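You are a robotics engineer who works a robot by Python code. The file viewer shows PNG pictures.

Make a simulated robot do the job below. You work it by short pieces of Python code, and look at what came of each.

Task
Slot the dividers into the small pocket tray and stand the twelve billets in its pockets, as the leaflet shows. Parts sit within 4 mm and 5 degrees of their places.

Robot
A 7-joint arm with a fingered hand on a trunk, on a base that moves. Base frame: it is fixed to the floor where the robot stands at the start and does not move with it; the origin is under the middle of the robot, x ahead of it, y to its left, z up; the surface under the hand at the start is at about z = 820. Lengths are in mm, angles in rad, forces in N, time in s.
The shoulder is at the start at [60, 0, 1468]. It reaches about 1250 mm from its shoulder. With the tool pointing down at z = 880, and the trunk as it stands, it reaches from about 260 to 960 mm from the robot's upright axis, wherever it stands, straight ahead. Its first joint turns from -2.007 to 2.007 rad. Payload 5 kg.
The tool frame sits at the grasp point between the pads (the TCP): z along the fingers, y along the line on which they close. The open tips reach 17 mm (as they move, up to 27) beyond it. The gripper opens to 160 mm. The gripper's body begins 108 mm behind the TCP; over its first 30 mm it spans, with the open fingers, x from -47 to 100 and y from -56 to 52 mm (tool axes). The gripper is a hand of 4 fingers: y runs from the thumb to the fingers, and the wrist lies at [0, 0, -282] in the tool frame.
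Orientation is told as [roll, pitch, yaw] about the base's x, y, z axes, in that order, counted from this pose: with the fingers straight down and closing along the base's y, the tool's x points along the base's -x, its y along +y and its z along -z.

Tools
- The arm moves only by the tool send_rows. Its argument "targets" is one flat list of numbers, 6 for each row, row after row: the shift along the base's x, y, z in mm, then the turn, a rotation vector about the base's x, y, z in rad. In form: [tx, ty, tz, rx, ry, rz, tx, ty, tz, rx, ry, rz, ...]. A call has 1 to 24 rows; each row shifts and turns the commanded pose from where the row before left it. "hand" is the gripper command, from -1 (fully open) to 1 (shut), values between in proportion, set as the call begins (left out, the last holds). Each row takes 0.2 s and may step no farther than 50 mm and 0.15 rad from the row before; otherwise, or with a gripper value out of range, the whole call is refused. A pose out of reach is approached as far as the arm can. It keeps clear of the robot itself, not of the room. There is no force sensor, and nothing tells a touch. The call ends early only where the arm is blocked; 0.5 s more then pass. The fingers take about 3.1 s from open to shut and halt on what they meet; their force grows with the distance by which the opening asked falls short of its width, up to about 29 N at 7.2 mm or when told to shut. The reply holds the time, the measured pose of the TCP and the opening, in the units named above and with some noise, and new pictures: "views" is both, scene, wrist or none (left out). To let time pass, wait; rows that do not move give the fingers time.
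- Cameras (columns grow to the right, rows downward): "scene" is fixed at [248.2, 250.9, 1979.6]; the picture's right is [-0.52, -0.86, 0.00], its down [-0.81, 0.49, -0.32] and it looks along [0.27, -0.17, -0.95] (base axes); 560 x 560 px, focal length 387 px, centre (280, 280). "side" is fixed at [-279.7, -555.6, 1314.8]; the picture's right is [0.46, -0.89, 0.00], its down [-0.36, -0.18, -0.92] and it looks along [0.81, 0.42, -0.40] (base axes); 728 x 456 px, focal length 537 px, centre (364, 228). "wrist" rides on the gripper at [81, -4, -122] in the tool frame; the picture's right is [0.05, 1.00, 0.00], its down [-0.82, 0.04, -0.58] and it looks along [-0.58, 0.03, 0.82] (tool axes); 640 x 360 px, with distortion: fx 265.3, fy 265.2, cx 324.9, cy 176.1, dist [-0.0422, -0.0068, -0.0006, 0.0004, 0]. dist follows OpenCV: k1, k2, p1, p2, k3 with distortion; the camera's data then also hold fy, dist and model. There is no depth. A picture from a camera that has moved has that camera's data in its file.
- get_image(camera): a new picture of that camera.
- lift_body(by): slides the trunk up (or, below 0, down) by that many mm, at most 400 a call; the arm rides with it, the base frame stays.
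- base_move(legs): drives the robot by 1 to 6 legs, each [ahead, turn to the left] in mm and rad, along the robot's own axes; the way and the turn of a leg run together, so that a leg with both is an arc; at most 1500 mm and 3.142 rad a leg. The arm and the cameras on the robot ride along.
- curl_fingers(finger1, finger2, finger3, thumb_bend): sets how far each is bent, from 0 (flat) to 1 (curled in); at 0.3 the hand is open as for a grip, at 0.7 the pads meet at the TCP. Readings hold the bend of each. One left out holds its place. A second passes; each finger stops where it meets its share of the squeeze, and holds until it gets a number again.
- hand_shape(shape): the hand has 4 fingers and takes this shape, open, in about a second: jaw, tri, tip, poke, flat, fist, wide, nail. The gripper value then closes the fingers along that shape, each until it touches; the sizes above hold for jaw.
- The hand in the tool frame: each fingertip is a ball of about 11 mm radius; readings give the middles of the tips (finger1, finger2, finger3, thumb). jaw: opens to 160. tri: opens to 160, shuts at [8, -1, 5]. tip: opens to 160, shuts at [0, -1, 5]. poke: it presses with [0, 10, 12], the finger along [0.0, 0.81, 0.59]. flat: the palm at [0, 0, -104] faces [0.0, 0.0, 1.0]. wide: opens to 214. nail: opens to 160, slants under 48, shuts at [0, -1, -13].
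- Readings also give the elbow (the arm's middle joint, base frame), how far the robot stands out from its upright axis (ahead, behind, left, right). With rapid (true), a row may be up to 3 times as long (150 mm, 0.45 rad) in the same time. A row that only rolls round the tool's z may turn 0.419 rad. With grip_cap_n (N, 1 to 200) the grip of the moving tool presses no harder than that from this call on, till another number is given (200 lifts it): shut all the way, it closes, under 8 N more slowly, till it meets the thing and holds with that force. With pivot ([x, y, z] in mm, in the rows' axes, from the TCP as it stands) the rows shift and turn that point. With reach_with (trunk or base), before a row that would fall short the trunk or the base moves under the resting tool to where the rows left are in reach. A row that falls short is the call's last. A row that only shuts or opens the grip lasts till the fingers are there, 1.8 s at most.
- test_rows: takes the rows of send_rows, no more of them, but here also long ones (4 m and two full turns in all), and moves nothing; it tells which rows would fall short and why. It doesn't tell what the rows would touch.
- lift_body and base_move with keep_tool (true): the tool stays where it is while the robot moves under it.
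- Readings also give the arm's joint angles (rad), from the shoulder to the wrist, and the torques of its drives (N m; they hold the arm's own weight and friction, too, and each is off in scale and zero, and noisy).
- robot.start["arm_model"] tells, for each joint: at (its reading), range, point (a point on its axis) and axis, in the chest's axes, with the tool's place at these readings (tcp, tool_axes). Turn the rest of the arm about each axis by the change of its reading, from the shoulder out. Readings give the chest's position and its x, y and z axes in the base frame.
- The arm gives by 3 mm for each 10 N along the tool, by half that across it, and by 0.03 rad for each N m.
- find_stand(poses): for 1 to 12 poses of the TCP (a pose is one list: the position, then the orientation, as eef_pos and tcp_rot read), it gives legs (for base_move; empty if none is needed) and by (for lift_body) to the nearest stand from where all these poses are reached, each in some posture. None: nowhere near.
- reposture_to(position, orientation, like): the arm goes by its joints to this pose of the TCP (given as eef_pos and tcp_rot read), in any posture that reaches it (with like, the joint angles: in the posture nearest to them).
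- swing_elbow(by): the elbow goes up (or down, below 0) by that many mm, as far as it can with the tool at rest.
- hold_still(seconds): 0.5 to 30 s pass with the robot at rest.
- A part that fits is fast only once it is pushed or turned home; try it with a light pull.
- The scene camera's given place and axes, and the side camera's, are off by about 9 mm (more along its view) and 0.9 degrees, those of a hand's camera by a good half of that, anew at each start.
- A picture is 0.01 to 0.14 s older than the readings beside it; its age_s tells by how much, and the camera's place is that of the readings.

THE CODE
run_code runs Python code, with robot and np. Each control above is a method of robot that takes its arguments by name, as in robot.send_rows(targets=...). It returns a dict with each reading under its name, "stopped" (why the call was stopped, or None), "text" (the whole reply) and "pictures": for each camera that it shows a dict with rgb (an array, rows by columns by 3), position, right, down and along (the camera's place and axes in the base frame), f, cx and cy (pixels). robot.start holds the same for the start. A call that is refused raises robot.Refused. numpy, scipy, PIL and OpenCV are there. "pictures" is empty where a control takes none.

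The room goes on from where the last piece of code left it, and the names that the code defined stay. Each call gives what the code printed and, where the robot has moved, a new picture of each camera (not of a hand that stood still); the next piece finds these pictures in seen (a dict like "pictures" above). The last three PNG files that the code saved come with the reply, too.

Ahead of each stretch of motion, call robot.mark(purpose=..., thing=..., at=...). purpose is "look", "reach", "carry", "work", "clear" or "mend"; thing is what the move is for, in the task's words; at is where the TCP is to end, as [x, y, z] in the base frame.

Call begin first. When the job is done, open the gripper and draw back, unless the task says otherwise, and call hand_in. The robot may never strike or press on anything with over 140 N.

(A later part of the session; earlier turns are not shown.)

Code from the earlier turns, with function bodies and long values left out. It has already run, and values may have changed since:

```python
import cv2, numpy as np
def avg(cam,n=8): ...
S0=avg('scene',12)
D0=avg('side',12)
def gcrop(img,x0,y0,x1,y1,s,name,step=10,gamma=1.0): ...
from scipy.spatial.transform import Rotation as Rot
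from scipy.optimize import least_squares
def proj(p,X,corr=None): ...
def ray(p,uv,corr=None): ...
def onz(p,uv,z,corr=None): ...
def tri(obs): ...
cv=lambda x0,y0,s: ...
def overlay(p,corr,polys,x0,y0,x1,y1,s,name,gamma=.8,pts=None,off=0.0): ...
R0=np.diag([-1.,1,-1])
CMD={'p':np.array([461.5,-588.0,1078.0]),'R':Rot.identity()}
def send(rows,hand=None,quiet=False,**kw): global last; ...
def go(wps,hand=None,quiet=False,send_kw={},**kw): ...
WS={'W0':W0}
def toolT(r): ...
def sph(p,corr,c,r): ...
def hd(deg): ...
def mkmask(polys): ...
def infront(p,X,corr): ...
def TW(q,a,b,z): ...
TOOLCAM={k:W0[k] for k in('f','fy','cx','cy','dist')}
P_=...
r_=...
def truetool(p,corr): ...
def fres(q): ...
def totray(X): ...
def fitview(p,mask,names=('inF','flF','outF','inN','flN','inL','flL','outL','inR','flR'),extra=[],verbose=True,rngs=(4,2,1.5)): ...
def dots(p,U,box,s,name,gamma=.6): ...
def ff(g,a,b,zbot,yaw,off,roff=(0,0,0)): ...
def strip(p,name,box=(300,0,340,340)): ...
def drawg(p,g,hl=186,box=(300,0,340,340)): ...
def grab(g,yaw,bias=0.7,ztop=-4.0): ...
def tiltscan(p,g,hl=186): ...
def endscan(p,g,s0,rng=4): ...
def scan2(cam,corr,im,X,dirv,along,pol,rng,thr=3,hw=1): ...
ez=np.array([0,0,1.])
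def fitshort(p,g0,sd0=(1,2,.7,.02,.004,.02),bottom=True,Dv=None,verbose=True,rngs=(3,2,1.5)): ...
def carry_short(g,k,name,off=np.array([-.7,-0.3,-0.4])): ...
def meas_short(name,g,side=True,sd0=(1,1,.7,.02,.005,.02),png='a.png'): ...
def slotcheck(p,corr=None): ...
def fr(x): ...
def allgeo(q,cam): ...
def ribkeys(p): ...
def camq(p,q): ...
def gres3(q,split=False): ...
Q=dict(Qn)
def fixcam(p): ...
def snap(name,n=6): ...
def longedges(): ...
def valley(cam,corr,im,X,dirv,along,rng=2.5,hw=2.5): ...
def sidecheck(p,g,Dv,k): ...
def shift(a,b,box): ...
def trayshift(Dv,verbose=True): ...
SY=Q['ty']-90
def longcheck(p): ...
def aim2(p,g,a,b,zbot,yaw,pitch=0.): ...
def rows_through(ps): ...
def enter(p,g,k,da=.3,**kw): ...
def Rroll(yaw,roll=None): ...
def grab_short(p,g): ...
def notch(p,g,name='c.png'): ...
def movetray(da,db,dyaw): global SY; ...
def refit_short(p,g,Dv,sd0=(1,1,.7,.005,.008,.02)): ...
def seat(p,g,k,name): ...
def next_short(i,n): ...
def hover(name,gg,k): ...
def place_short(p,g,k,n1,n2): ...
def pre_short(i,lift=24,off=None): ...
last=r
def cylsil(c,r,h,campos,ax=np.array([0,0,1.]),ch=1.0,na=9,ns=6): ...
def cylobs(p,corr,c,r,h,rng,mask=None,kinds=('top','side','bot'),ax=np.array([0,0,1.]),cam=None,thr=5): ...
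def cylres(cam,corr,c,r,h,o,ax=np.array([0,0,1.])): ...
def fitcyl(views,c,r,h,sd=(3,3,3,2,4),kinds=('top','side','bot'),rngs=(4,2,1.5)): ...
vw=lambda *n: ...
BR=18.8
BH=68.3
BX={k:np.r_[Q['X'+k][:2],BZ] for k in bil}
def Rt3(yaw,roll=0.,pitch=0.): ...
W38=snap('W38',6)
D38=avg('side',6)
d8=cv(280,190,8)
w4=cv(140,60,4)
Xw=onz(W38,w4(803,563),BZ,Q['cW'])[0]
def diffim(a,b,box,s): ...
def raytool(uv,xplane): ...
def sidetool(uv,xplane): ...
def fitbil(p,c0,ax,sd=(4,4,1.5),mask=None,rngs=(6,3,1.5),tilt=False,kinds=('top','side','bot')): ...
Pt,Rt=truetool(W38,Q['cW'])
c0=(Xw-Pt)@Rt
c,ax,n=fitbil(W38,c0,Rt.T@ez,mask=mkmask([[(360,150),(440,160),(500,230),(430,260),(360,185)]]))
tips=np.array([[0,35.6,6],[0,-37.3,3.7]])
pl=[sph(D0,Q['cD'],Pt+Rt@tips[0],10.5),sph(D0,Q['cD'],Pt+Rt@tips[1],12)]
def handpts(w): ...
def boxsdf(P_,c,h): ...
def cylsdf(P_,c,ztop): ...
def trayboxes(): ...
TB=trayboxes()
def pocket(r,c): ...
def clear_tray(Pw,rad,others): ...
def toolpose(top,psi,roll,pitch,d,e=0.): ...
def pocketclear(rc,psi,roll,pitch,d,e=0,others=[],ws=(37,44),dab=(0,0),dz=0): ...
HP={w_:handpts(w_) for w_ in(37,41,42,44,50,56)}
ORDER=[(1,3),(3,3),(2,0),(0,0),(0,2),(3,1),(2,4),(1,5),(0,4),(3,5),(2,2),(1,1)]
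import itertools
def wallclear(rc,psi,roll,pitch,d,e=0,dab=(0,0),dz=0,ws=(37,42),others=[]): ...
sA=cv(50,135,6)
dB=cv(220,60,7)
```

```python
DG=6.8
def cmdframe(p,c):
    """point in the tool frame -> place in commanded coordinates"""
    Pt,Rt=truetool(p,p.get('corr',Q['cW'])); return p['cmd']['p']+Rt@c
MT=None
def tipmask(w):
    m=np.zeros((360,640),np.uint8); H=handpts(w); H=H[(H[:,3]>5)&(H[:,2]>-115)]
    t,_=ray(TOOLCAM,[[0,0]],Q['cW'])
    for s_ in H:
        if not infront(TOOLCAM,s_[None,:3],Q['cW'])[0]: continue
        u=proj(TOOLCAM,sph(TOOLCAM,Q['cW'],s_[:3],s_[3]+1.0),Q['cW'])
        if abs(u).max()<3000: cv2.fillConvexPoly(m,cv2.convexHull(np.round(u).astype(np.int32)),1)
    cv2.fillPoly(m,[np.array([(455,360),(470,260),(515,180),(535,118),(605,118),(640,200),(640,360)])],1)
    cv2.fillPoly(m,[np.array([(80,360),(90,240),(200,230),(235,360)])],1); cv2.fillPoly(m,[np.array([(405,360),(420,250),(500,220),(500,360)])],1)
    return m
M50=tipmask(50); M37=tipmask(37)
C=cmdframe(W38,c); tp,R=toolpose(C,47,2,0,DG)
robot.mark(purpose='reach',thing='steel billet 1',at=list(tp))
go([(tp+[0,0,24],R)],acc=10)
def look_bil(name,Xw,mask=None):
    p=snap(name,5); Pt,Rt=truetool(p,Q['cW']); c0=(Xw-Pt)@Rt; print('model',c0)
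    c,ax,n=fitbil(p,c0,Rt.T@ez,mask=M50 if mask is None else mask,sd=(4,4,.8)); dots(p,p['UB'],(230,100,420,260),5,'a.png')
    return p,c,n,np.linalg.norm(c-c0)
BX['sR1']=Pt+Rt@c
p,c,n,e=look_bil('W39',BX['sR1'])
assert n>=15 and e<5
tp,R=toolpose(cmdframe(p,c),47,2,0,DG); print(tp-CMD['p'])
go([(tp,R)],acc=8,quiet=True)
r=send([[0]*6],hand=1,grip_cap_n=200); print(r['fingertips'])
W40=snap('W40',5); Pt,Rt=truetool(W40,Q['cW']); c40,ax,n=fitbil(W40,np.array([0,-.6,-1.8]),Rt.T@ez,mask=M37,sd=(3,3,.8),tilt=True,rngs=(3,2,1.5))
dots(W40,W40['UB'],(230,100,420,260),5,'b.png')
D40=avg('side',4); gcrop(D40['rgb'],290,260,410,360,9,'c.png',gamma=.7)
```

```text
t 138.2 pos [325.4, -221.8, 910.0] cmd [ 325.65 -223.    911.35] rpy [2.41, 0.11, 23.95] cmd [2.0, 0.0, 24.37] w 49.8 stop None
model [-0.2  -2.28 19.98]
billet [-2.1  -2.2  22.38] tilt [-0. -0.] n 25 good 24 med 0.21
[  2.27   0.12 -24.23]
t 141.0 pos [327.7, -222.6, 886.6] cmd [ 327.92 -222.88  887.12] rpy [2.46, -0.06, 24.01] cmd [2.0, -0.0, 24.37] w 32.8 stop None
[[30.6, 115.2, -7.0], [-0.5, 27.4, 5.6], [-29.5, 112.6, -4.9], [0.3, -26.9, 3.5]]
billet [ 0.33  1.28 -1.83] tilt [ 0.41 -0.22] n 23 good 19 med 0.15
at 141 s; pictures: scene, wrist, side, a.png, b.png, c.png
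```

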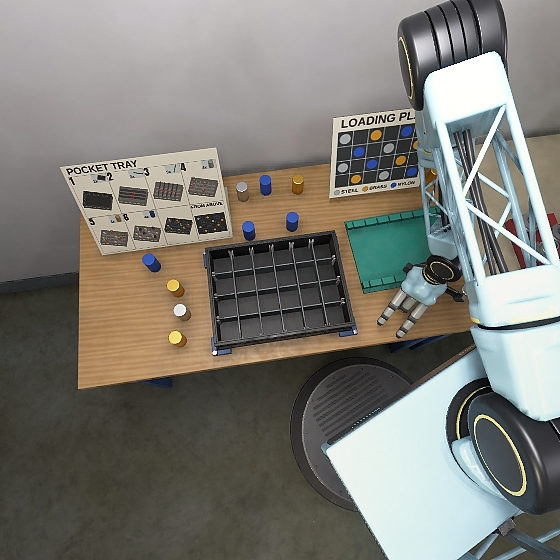

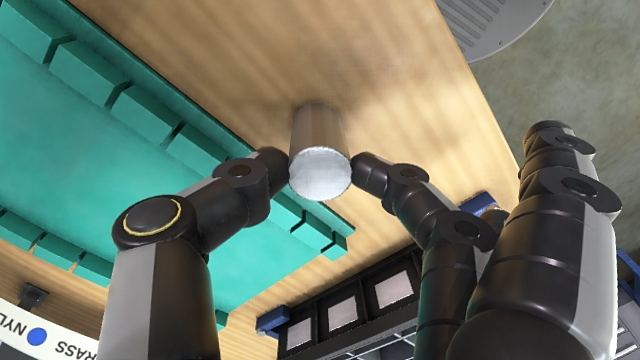

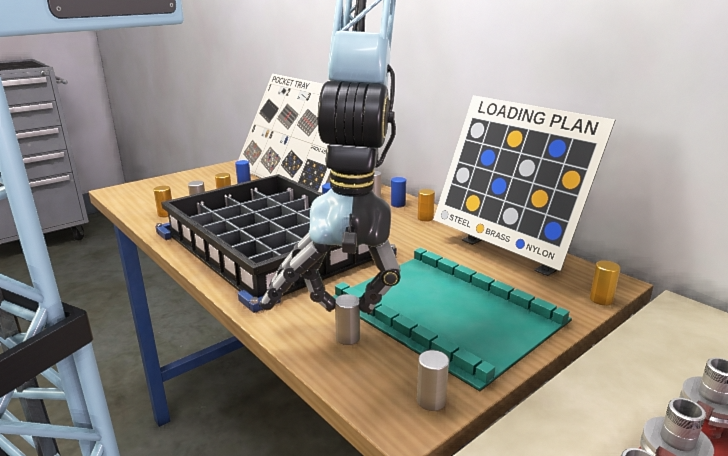

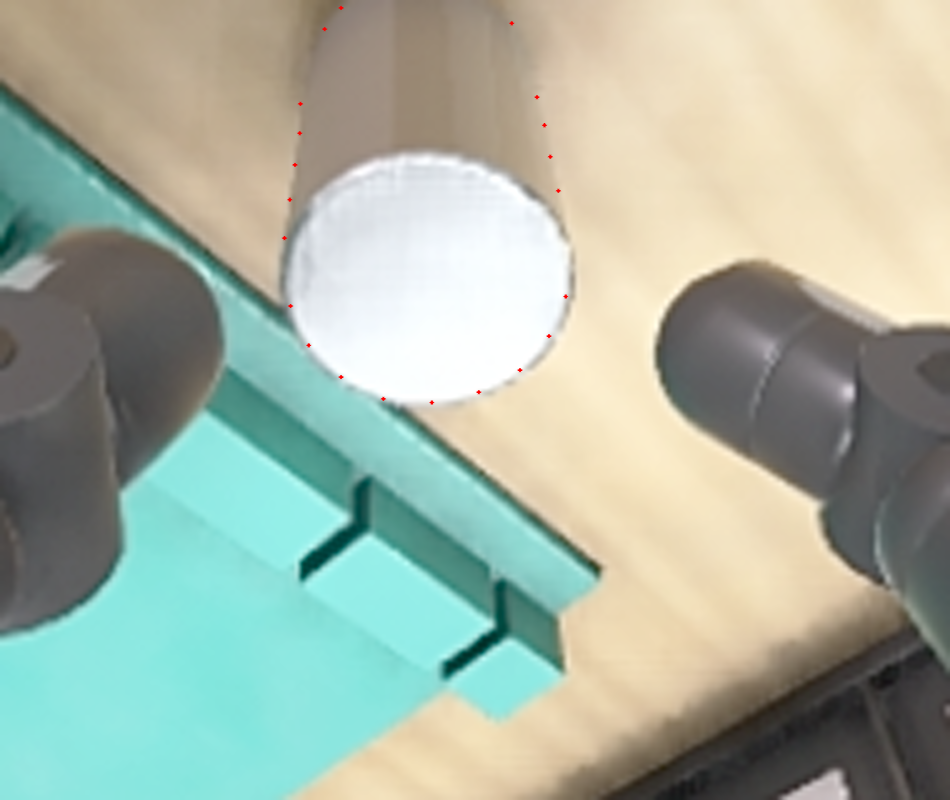

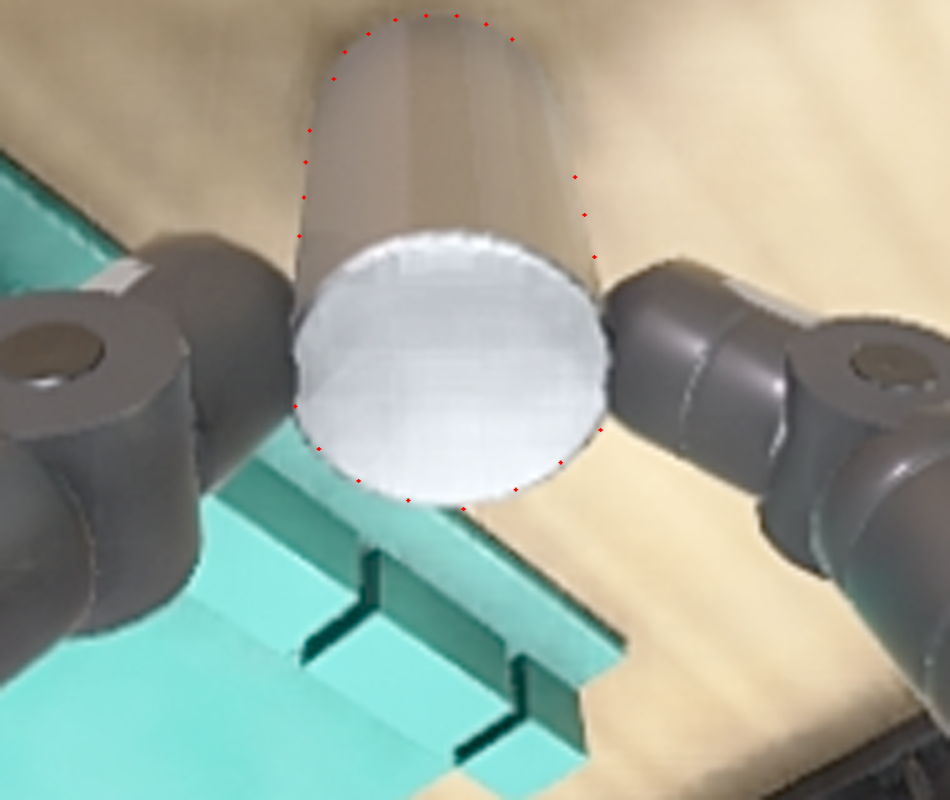

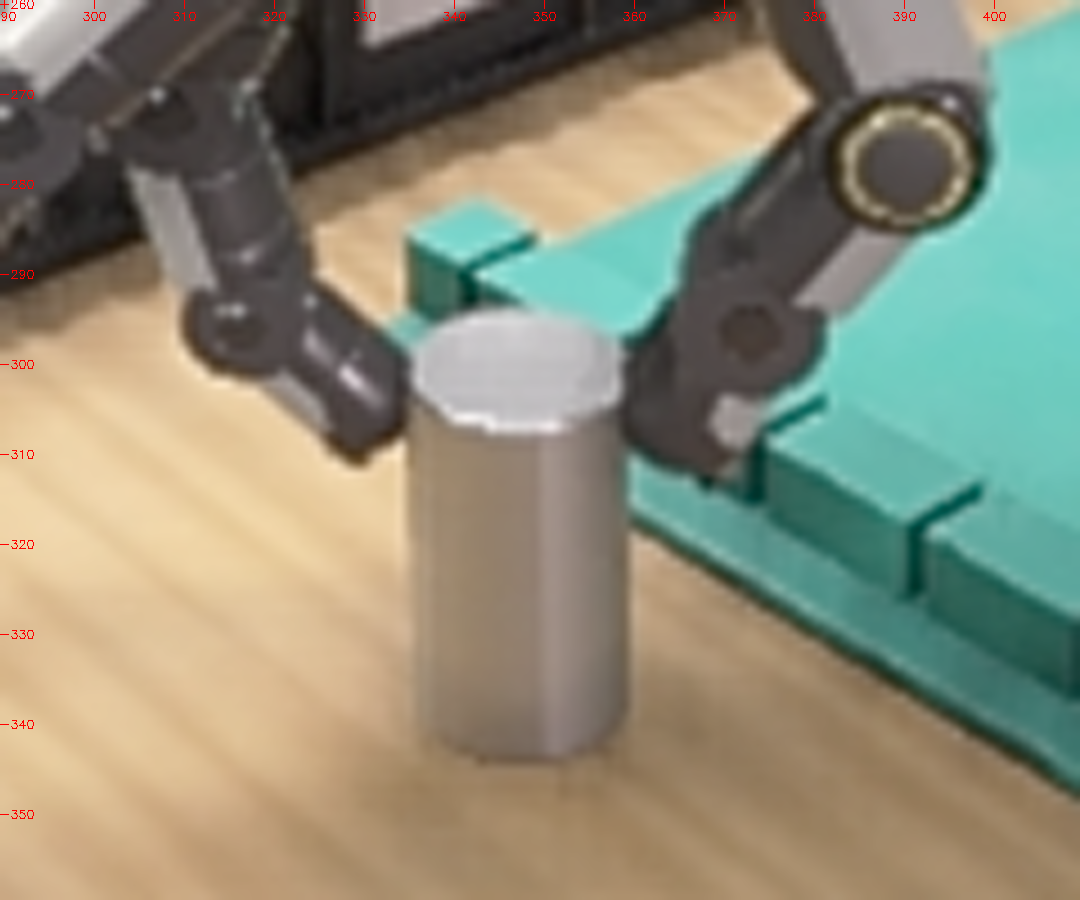

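```python
ab=pocket(1,3); robot.mark(purpose='carry',thing='steel billet 1',at=list(TW(Q,*ab,891.5)))
r=go([(CMD['p']+[0,0,20],CMD['R'])],acc=6); print(r['fingertips'])
W41=snap('W41',5); Pt,Rt=truetool(W41,Q['cW']); c41,ax41,n=fitbil(W41,c40,ax,mask=M37,sd=(3,3,1.5),tilt=True,rngs=(3,2,1.5))
print(shift(W40,W41,(296,150,346,196)))
dots(W41,W41['UB'],(230,90,420,250),5,'b.png')
D41=avg('side',4); gcrop(D41['rgb'],290,250,410,350,9,'c.png',gamma=.7)
```

```text
t 142.1 pos [328.4, -222.3, 907.4] cmd [ 327.92 -222.88  907.12] rpy [2.41, -0.06, 24.01] cmd [2.0, -0.0, 24.37] w 33.0 stop None
[[29.9, 99.0, 3.1], [-0.5, 27.4, 5.6], [-29.4, 99.1, 2.9], [0.3, -26.9, 3.5]]
billet [ 0.1   1.04 -1.93] tilt [-0.05  0.72] n 24 good 22 med 0.15
(array([ 0.11, -0.28], dtype=float32), 0.9473326013090038)
at 142 s; pictures: scene, wrist, side, b.png, c.png
```

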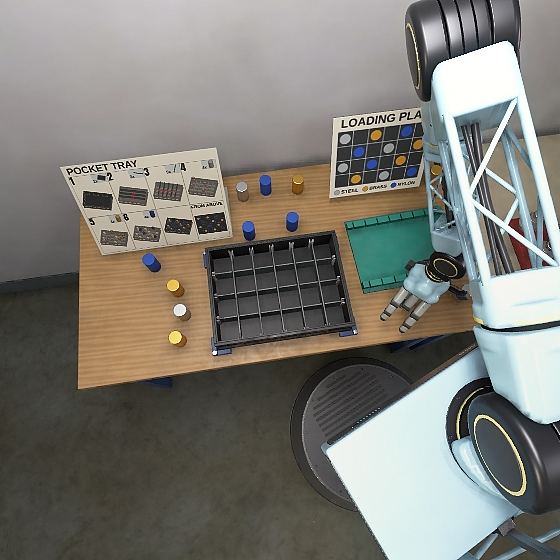

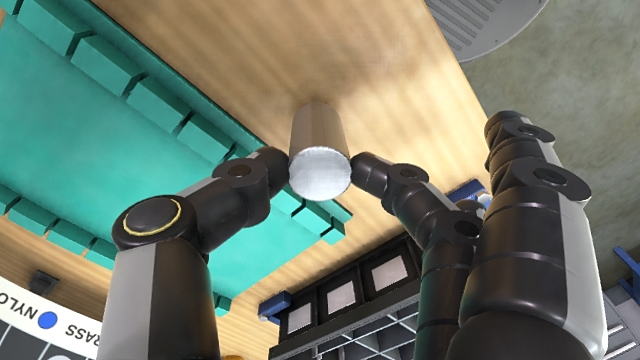

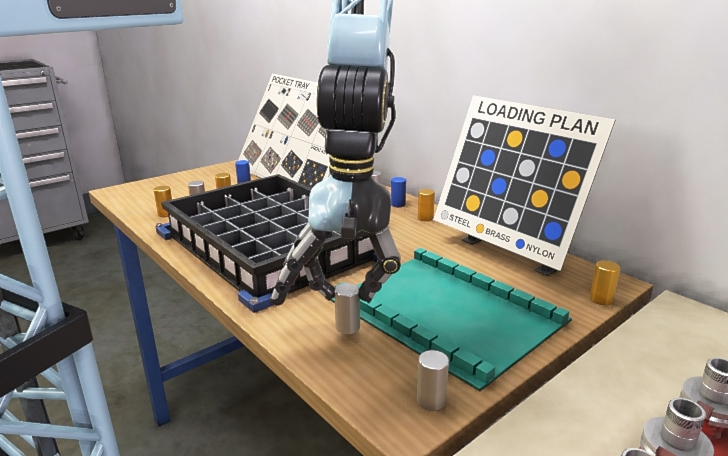

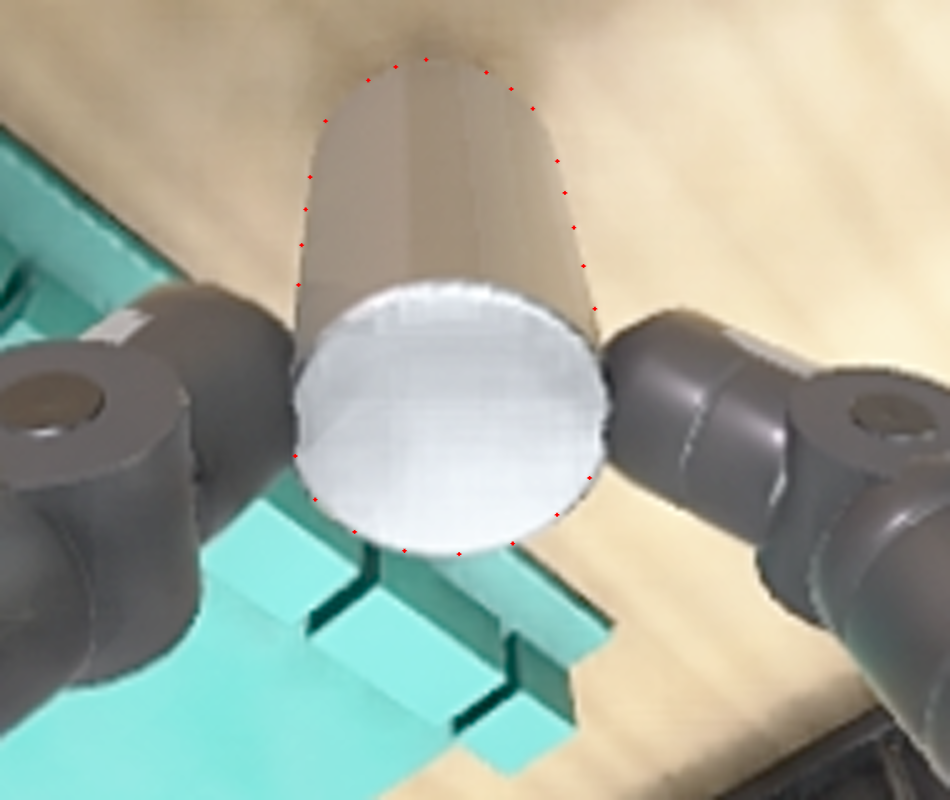

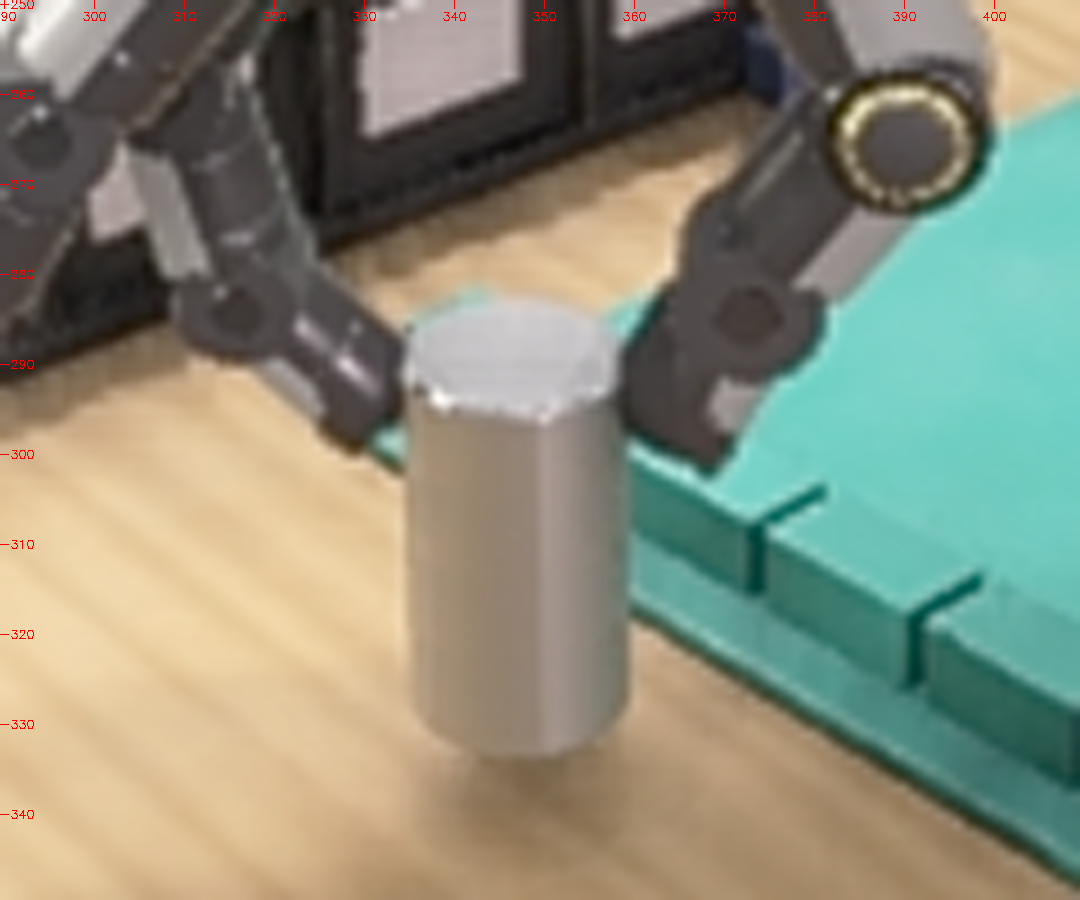

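```python
print(last['bend'])
def bilpose(c,ax,ab,zbot,R,off=np.zeros(3)):
    M=R.as_matrix()@R0; return TW(Q,*ab,zbot)-M@(c-ax*BH)-off
def gridedges():
    E=allgeo(Q,None); out=[E[k] for k in E if k[0]=='lt']; A,Bn=hd(Q['ty'])
    for k in range(-2,3):
        for j in range(-2,2):
            for e in(-1,1): out.append((TW(Q,k*Q['pa']+1.5*e,j*Q['pb']+10,Q['zt']+.2),TW(Q,k*Q['pa']+1.5*e,(j+1)*Q['pb']-10,Q['zt']+.2),-e*A,4))
    return out
def carry_bil(c,ax,ab,R,zc=990,via=[],zh=899):
    tp=bilpose(c,ax,ab,zh,R,np.array([.3,-.3,-.5])); up=CMD['p'].copy(); up[2]=zc; mid=tp.copy(); mid[2]=zc
    return go([(up,CMD['R'],35)]+via+[(mid,R,25),(tp,R)],acc=10,vmax=38)
def meas_bil(name,c,ax,ab,mask=None,png='a.png'):
    p=snap(name,6); m=(M37 if mask is None else mask).copy()
    c,ax,n=fitbil(p,c,ax,mask=m,sd=(2,2,1.),tilt=True,rngs=(3,2,1.5))
    u=proj(TOOLCAM,[z[0]+z[1]*3 for z in cylsil(c,BR,BH,ray(TOOLCAM,[[0,0]],Q['cW'])[0],ax)],Q['cW']); cv2.fillConvexPoly(m,cv2.convexHull(np.round(u).astype(np.int32)),1)
    cv2.fillPoly(m,[np.array([(440,360),(455,260),(480,160),(480,100),(605,100),(640,200),(640,360)])],1)
    fitview(p,m,names=('inF','inL','inN','inR','outF','outL','outN','outR'),extra=gridedges(),rngs=(3,2,1.5))
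    Pt,Rt=truetool(p,p['corr']); T=totray([Pt+Rt@c,Pt+Rt@(c-ax*BH)])-np.r_[ab,0]
    print('true-cmd',Pt-p['cmd']['p'],'top',T[0],'bottom',T[1]); dots(p,np.r_[p['U'],p['UB']],(0,0,640,360),2.4,png)
    return p,c,ax,T
R=Rt3(SY+50,2)
r=carry_bil(c41,ax41,ab,R); print(r['fingertips'],r['bend'])
W42,c42,ax42,T=meas_bil('W42',c41,ax41,ab)
```

```text
[0.23, 0.62, 0.23, 0.62]
t 145.7 pos [573.4, 47.1, 964.3] cmd [573.67  46.2  965.82] rpy [2.12, -0.29, 27.27] cmd [2.0, 0.0, 27.37] w 32.9 stop None
[[29.9, 99.0, 3.1], [-0.5, 27.4, 5.6], [-29.4, 99.1, 2.9], [0.3, -26.9, 3.5]] [0.23, 0.62, 0.23, 0.62]
billet [-0.26  1.18 -1.84] tilt [0.18 0.28] n 26 good 25 med 0.11
view fit n 337 med|e| 0.17 d [-0.67  0.19  0.6 ] [-0.06  0.04  0.03]
true-cmd [ 1.39  1.24 -2.57] top [  3.43   0.22 965.14] bottom [  2.22   0.63 896.85]
at 146 s; pictures: scene, wrist, side, a.png
```

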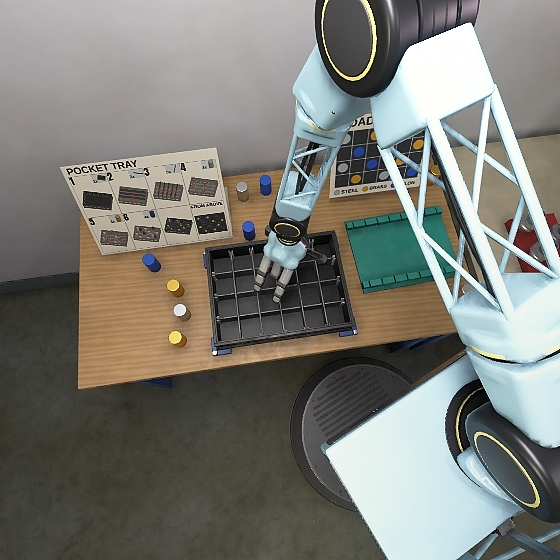

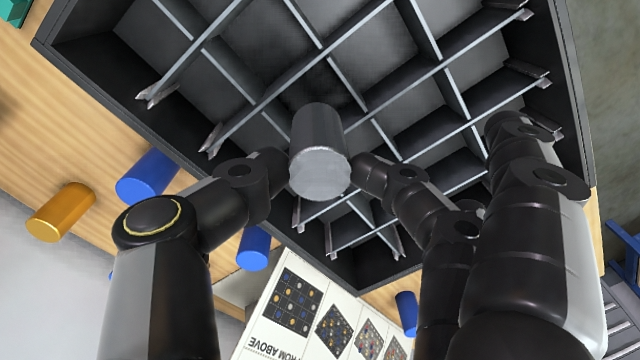

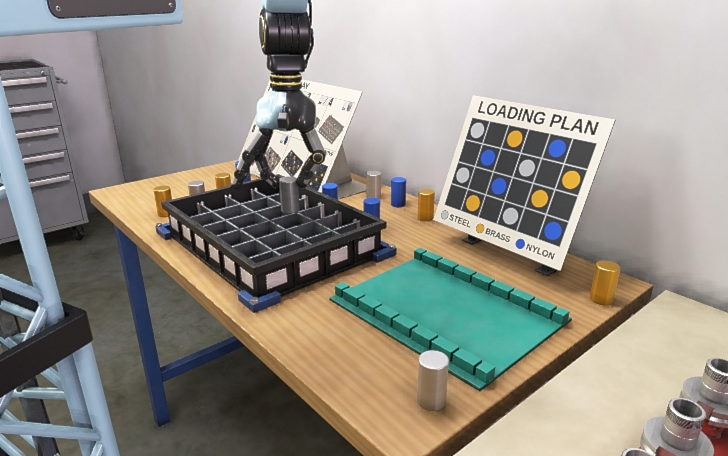

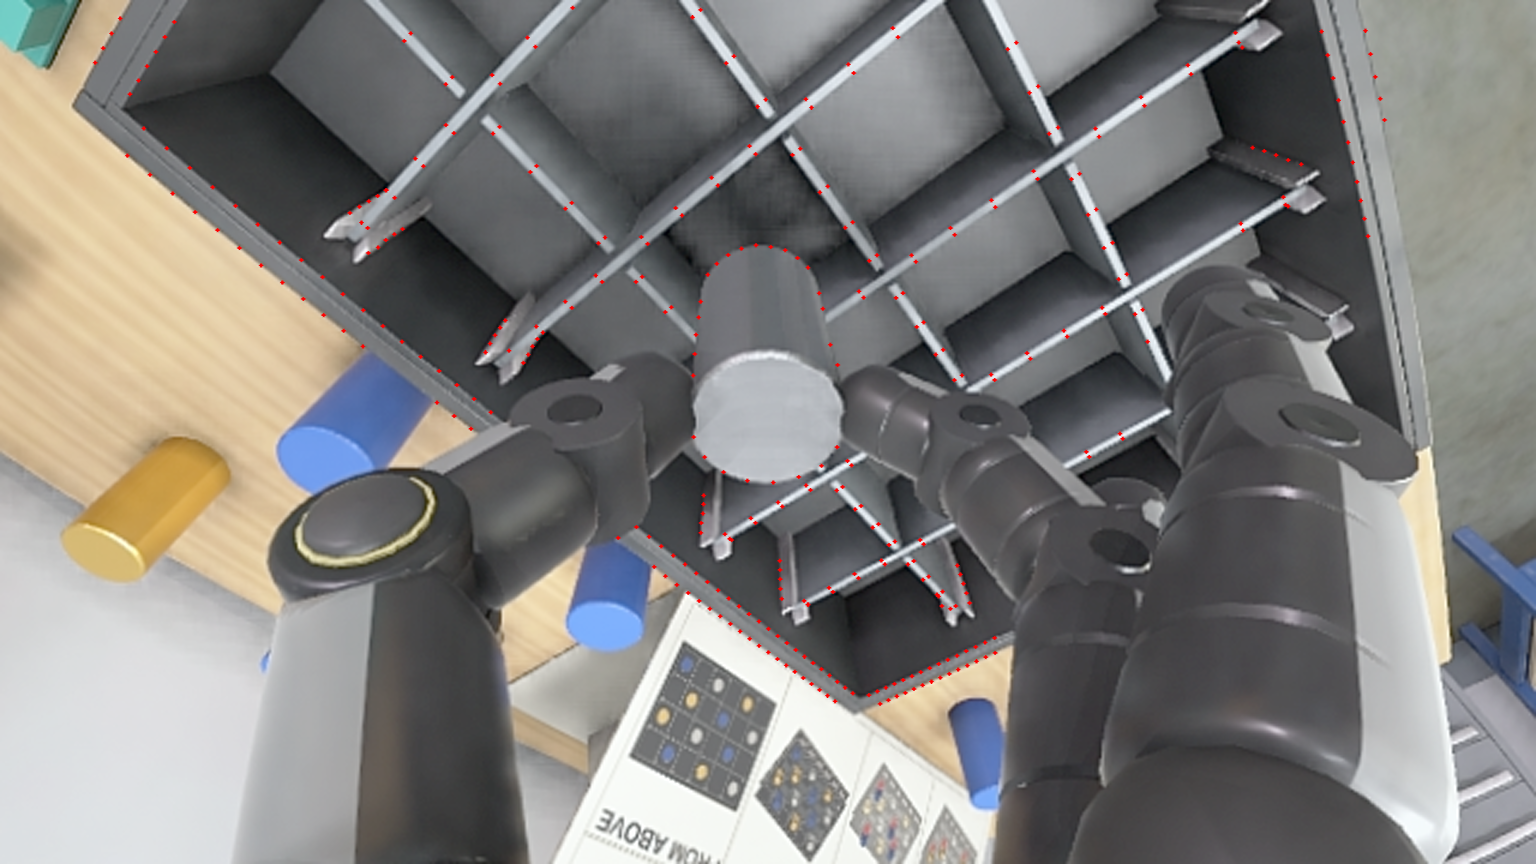

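```python
import inspect
p,c,ax,T=meas_bil('W43',c42,ax42,pocket(1,3))
from PIL import Image
Image.fromarray(avg('side',4)['rgb']).resize((1456,912)).save('b.png')
Image.fromarray(avg('scene',4)['rgb']).resize((1120,1120)).save('c.png')
```

```text
(wps, hand=None, quiet=False, send_kw={}, **kw)
(wps, vmax=42.0, wmax=0.13, rad=35.0, nmin=2, start=None, acc=14.0)
(ps)
(r)
billet [-0.28  1.17 -1.81] tilt [-0.01  0.02] n 26 good 25 med 0.12
view fit n 337 med|e| 0.17 d [-0.67  0.19  0.6 ] [-0.06  0.04  0.03]
true-cmd [ 1.39  1.24 -2.57] top [  3.44   0.24 965.11] bottom [  2.23   0.64 896.82]
at 146 s; pictures: a.png, b.png, c.png
```

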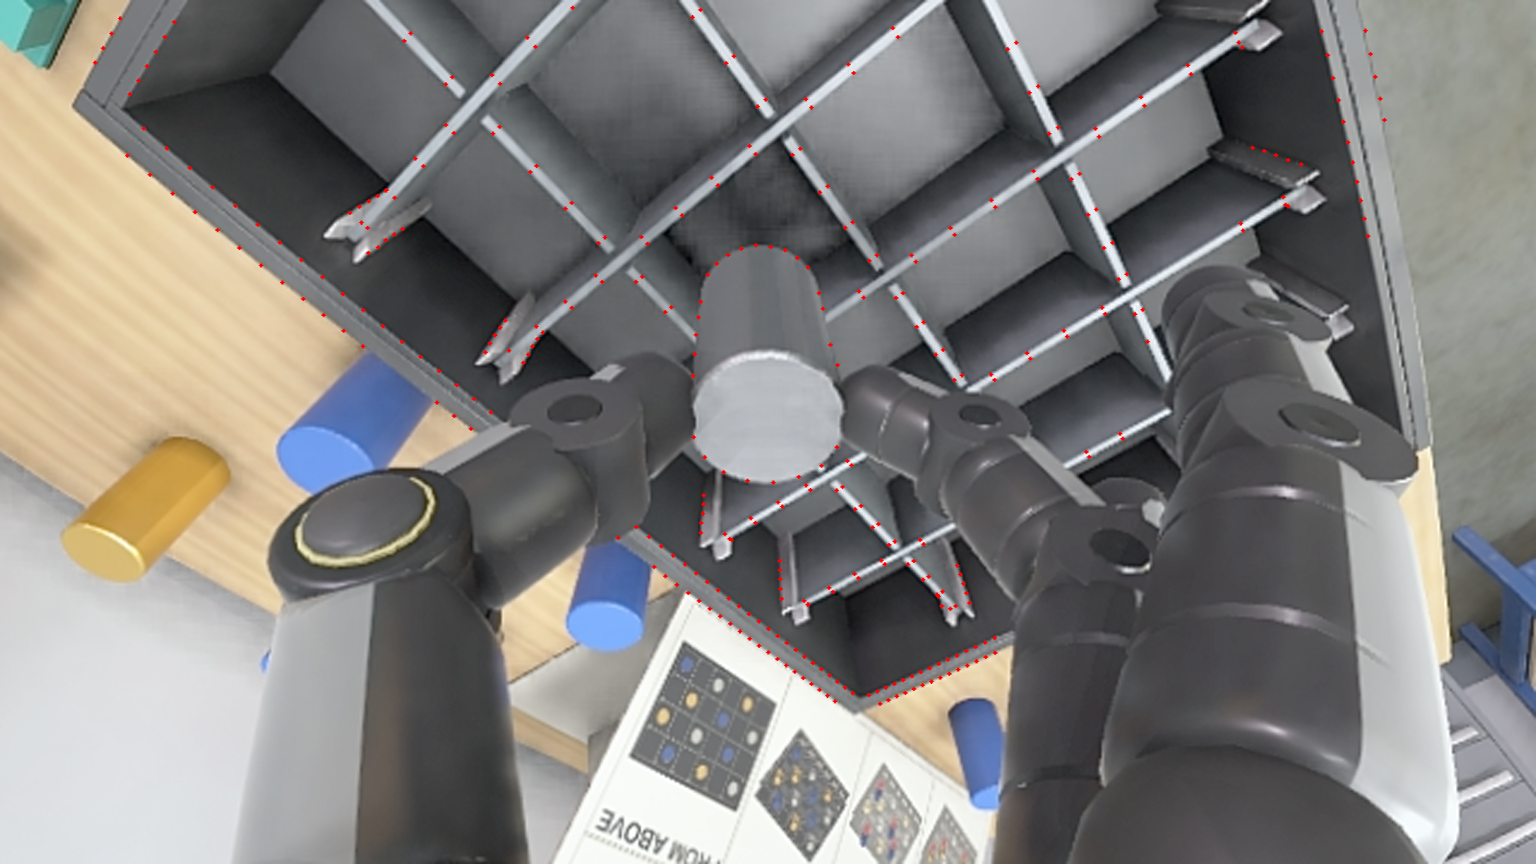

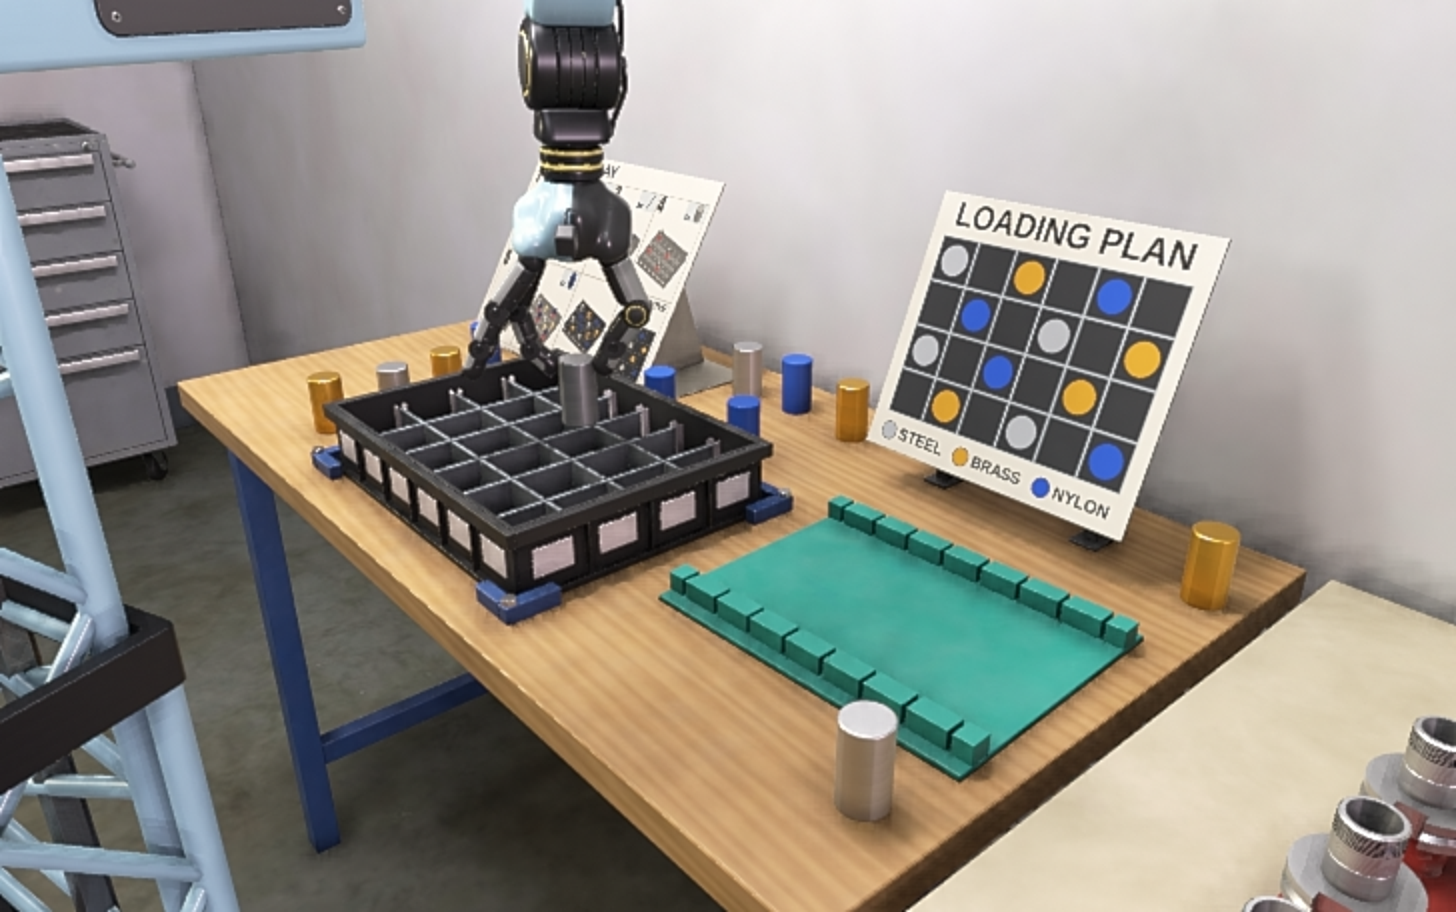

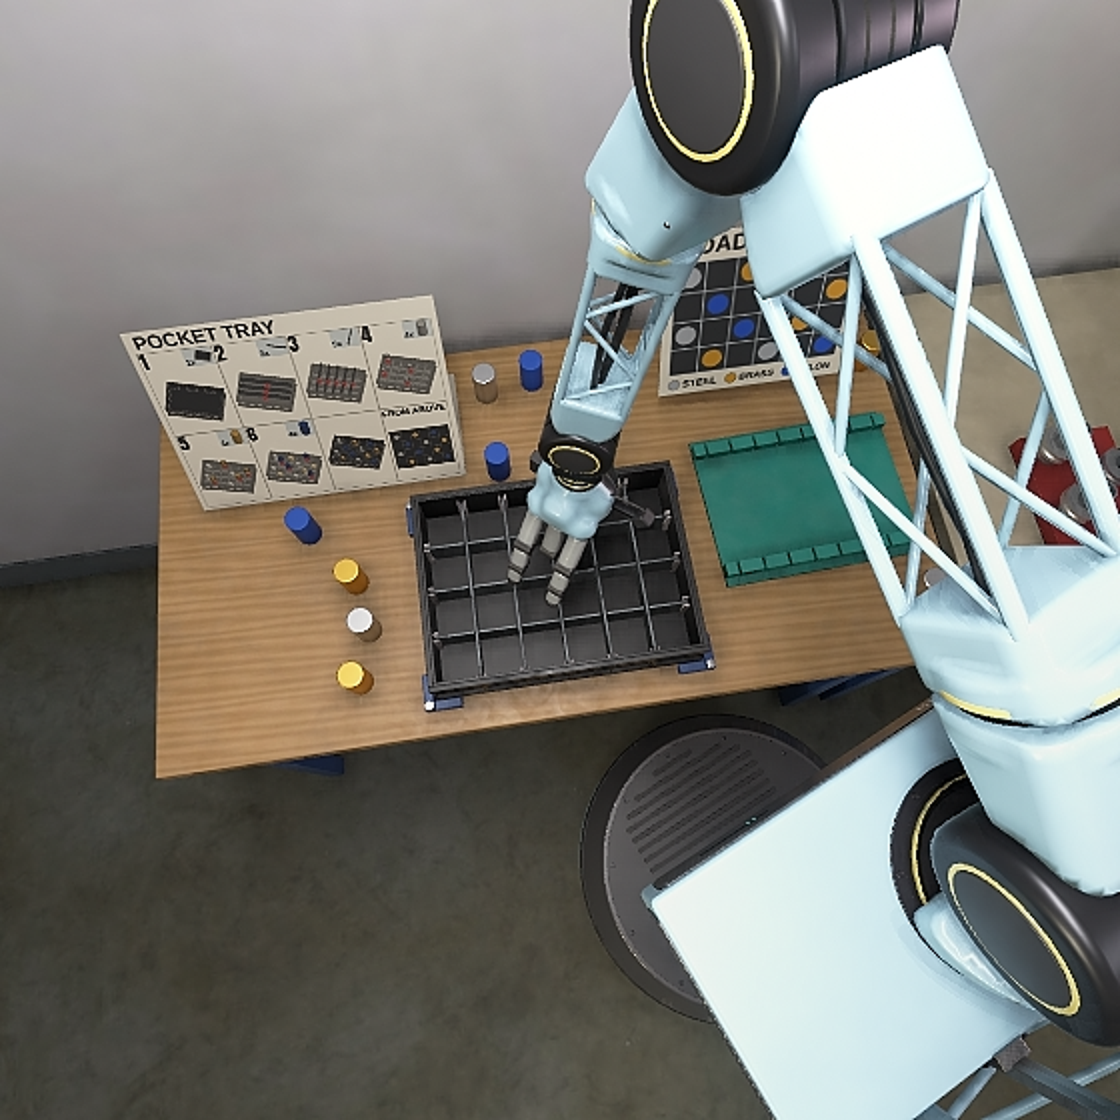

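```python
def handpts2(w,idle=(123,-13)):
    H=handpts(w); S_=[]
    if idle!=(123,-13):
        for x in(-30,30):
            a=np.array([x,idle[0],idle[1]]); b=np.array([x,45,-112.]); m=(a+b)/2+[0,8,4]
            for t in np.linspace(0,1,6): S_.append(np.r_[a*(1-t)+m*t,11+t]); S_.append(np.r_[m*(1-t)+b*t,12+t])
            S_.append(np.r_[a+[0,5,9],1.5])
        H=np.r_[H,S_]
    return H
A,Bn=hd(Q['ty'])
def dAB(a,b,z=0): return A*a-Bn*b+[0,0,z]
Pt,Rt=truetool(p,p['corr'])
d=dAB(-2.7,-.45,Q['zf']+.7-T[1][2]); print(d)
for w_,idle in((37,(99,3)),(44,(123,-13)),(44,(99,3))):
    H=handpts2(w_,idle); H[:,1]+=1.2*(abs(H[:,0])<15)*(H[:,2]>-60)
    cl=clear_tray(H[:,:3]@Rt.T+Pt+d,H[:,3],[]); i=np.argsort(cl)[:4]; print(w_,idle,cl[i].round(1),H[i].round(0).tolist())
```

```text
[ -1.45  -2.32 -71.09]
37 (99, 3) [2.2 2.6 3.5 5.2] [[-5.0, -35.0, 16.0, 1.0], [5.0, -35.0, 16.0, 1.0], [0.0, -30.0, 4.0, 12.0], [0.0, 30.0, 6.0, 11.0]]
44 (123, -13) [-0.8  0.   1.9  2.4] [[-5.0, -39.0, 16.0, 1.0], [5.0, -39.0, 16.0, 1.0], [0.0, -34.0, 4.0, 12.0], [0.0, -39.0, 16.0, 1.0]]
44 (99, 3) [-0.8  0.   1.9  2.4] [[-5.0, -39.0, 16.0, 1.0], [5.0, -39.0, 16.0, 1.0], [0.0, -34.0, 4.0, 12.0], [0.0, -39.0, 16.0, 1.0]]
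at 146 s; pictures: none, as the robot has not moved
```

```python
tp=CMD['p']+d
robot.mark(purpose='carry',thing='steel billet 1',at=tp.round(1).tolist())
mid=tp.copy(); mid[2]=CMD['p'][2]-25
go([(mid,CMD['R'],15),(tp,CMD['R'])],acc=7,vmax=22)
p,c,ax,T=meas_bil('W44',c,ax,pocket(1,3))
print(last['fingertips'])
```

```text
t 147.2 pos [573.2, 45.2, 893.6] cmd [572.21  43.88 894.73] rpy [2.12, -0.17, 27.39] cmd [2.0, 0.0, 27.37] w 32.9 stop None
billet [ 0.64  0.85 -2.49] tilt [-0.45 -1.  ] n 23 good 21 med 0.22
view fit n 268 med|e| 0.16 d [0.09 0.91 0.43] [ 0.    0.05 -0.  ]
true-cmd [ 1.86  1.07 -1.15] top [ -0.16  -0.04 896.1 ] bottom [ -0.21   0.47 827.8 ]
[[29.9, 99.0, 3.1], [-0.5, 27.4, 5.6], [-29.4, 99.1, 2.9], [0.3, -26.9, 3.5]]
at 147 s; pictures: scene, wrist, side, a.png
```

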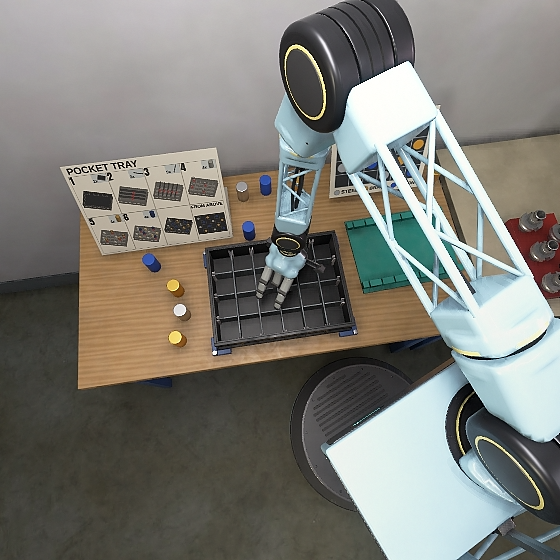

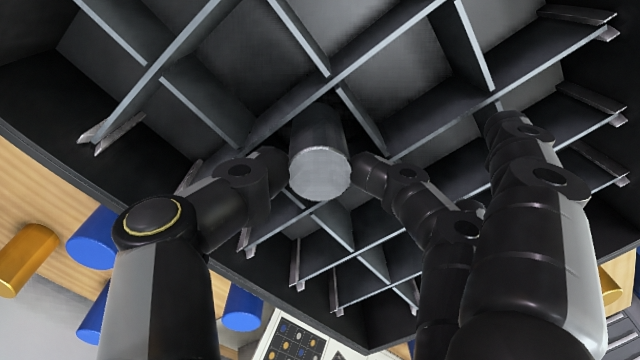

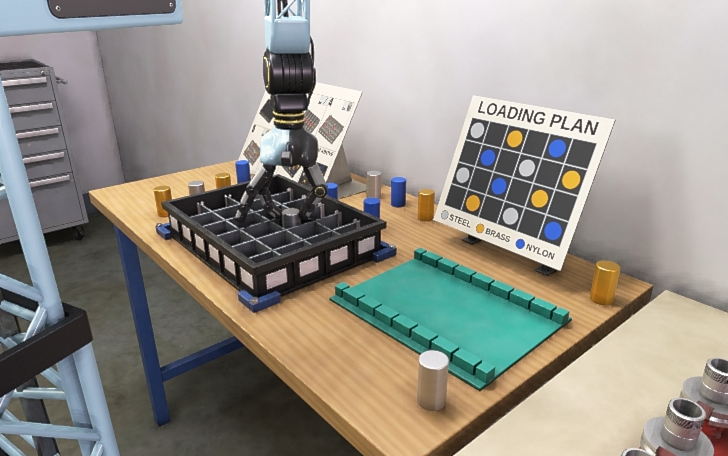

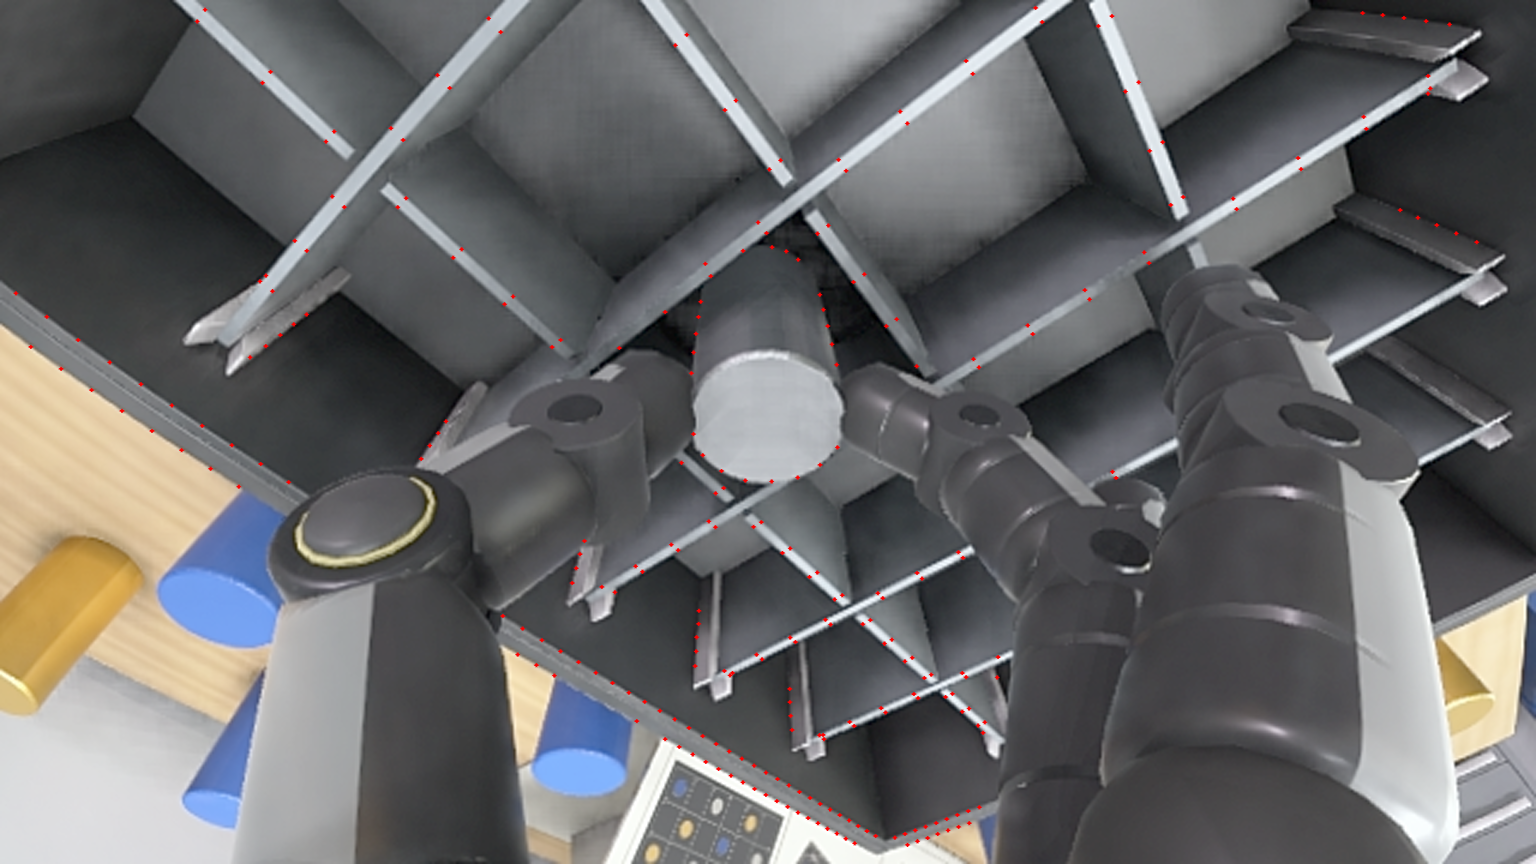

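```python
def rd(n=12):
    P_=[];Tq=[]
    for i in range(n):
        r=robot.get_image(camera='side'); P_.append(r['eef_pos']); Tq.append(r['joint_torques'] if 'joint_torques' in r else r.get('joint torques',[0]*7))
    return np.mean(P_,0),np.mean(Tq,0),r
P_,Tq,r_=rd(); print(P_-CMD['p'],Tq); print(list(r_.keys()))
print(WS['W43']['read']['text'])
print(shift(WS['W43'],WS['W44'],(295,148,345,198)))
```

```text
Traceback (most recent call last):
  File "code68", line 6, in <module>
    P_,Tq,r_=rd(); print(P_-CMD['p'],Tq); print(list(r_.keys()))
             ~~^^
  File "code68", line 4, in rd
    r=robot.get_image(camera='side'); P_.append(r['eef_pos']); Tq.append(r['joint_torques'] if 'joint_torques' in r else r.get('joint torques',[0]*7))
                                                ~^^^^^^^^^^^
KeyError: 'eef_pos'
at 147 s; pictures: none, as the robot has not moved
```

```python
print(last['text']); print(list(last.keys()))
print(shift(WS['W43'],WS['W44'],(295,148,345,198)))
print(WS['W43']['position']-WS['W44']['position'], WS['W43']['cmd']['p']-WS['W44']['cmd']['p'])
a=WS['W43']['rgb'][90:210,230:410]; b=WS['W44']['rgb'][90:210,230:410]
Image.fromarray(np.r_[a,b]).resize((900,1200),Image.BICUBIC).save('a.png')
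```

```text
time_s: 147.2
eef_pos: [573.2, 45.2, 893.6]
tcp_rot: [0.037, -0.003, 0.478]
grip_width: 32.9
shape: tip
bend: [0.23, 0.62, 0.23, 0.62]
fingertips: [[29.9, 99.0, 3.1], [-0.5, 27.4, 5.6], [-29.4, 99.1, 2.9], [0.3, -26.9, 3.5]]
joint angles: [-0.012, 1.143, 0.058, 1.993, -0.778, 0.024, -1.232]
joint torques: [-4.62, -36.92, -1.48, -1.31, 0.36, 0.45, 0.28]
elbow: [535.1, 9.1, 1637.9]
joints allow a turn about the tool's z of: [6.283, -3.84]
trunk travel left (down, up): [-823.0, 167.0]
robot x, y, heading: [-2.9, 1.0, 0.004]
stands out: [638.0, 310.0, 350.0, 350.0]
chest position: [-0.9, 0.7, 1468.9]
chest axes: [[1.0, 0.0, -0.0003], [0.0, 1.0, -0.0002], [0.0003, 0.0002, 1.0]]
['stopped', 'text', 'time_s', 'eef_pos', 'tcp_rot', 'grip_width', 'shape', 'bend', 'fingertips', 'joint angles', 'joint torques', 'elbow', "joints allow a turn about the tool's z of", 'trunk travel left (down, up)', 'robot x, y, heading', 'stands out', 'chest position', 'chest axes', 'pictures']
(array([-0.18, -0.22], dtype=float32), 0.9252576948665501)
[ 0.5  3.5 70. ] [ 1.45  2.32 71.09]
at 147 s; pictures: a.png
```

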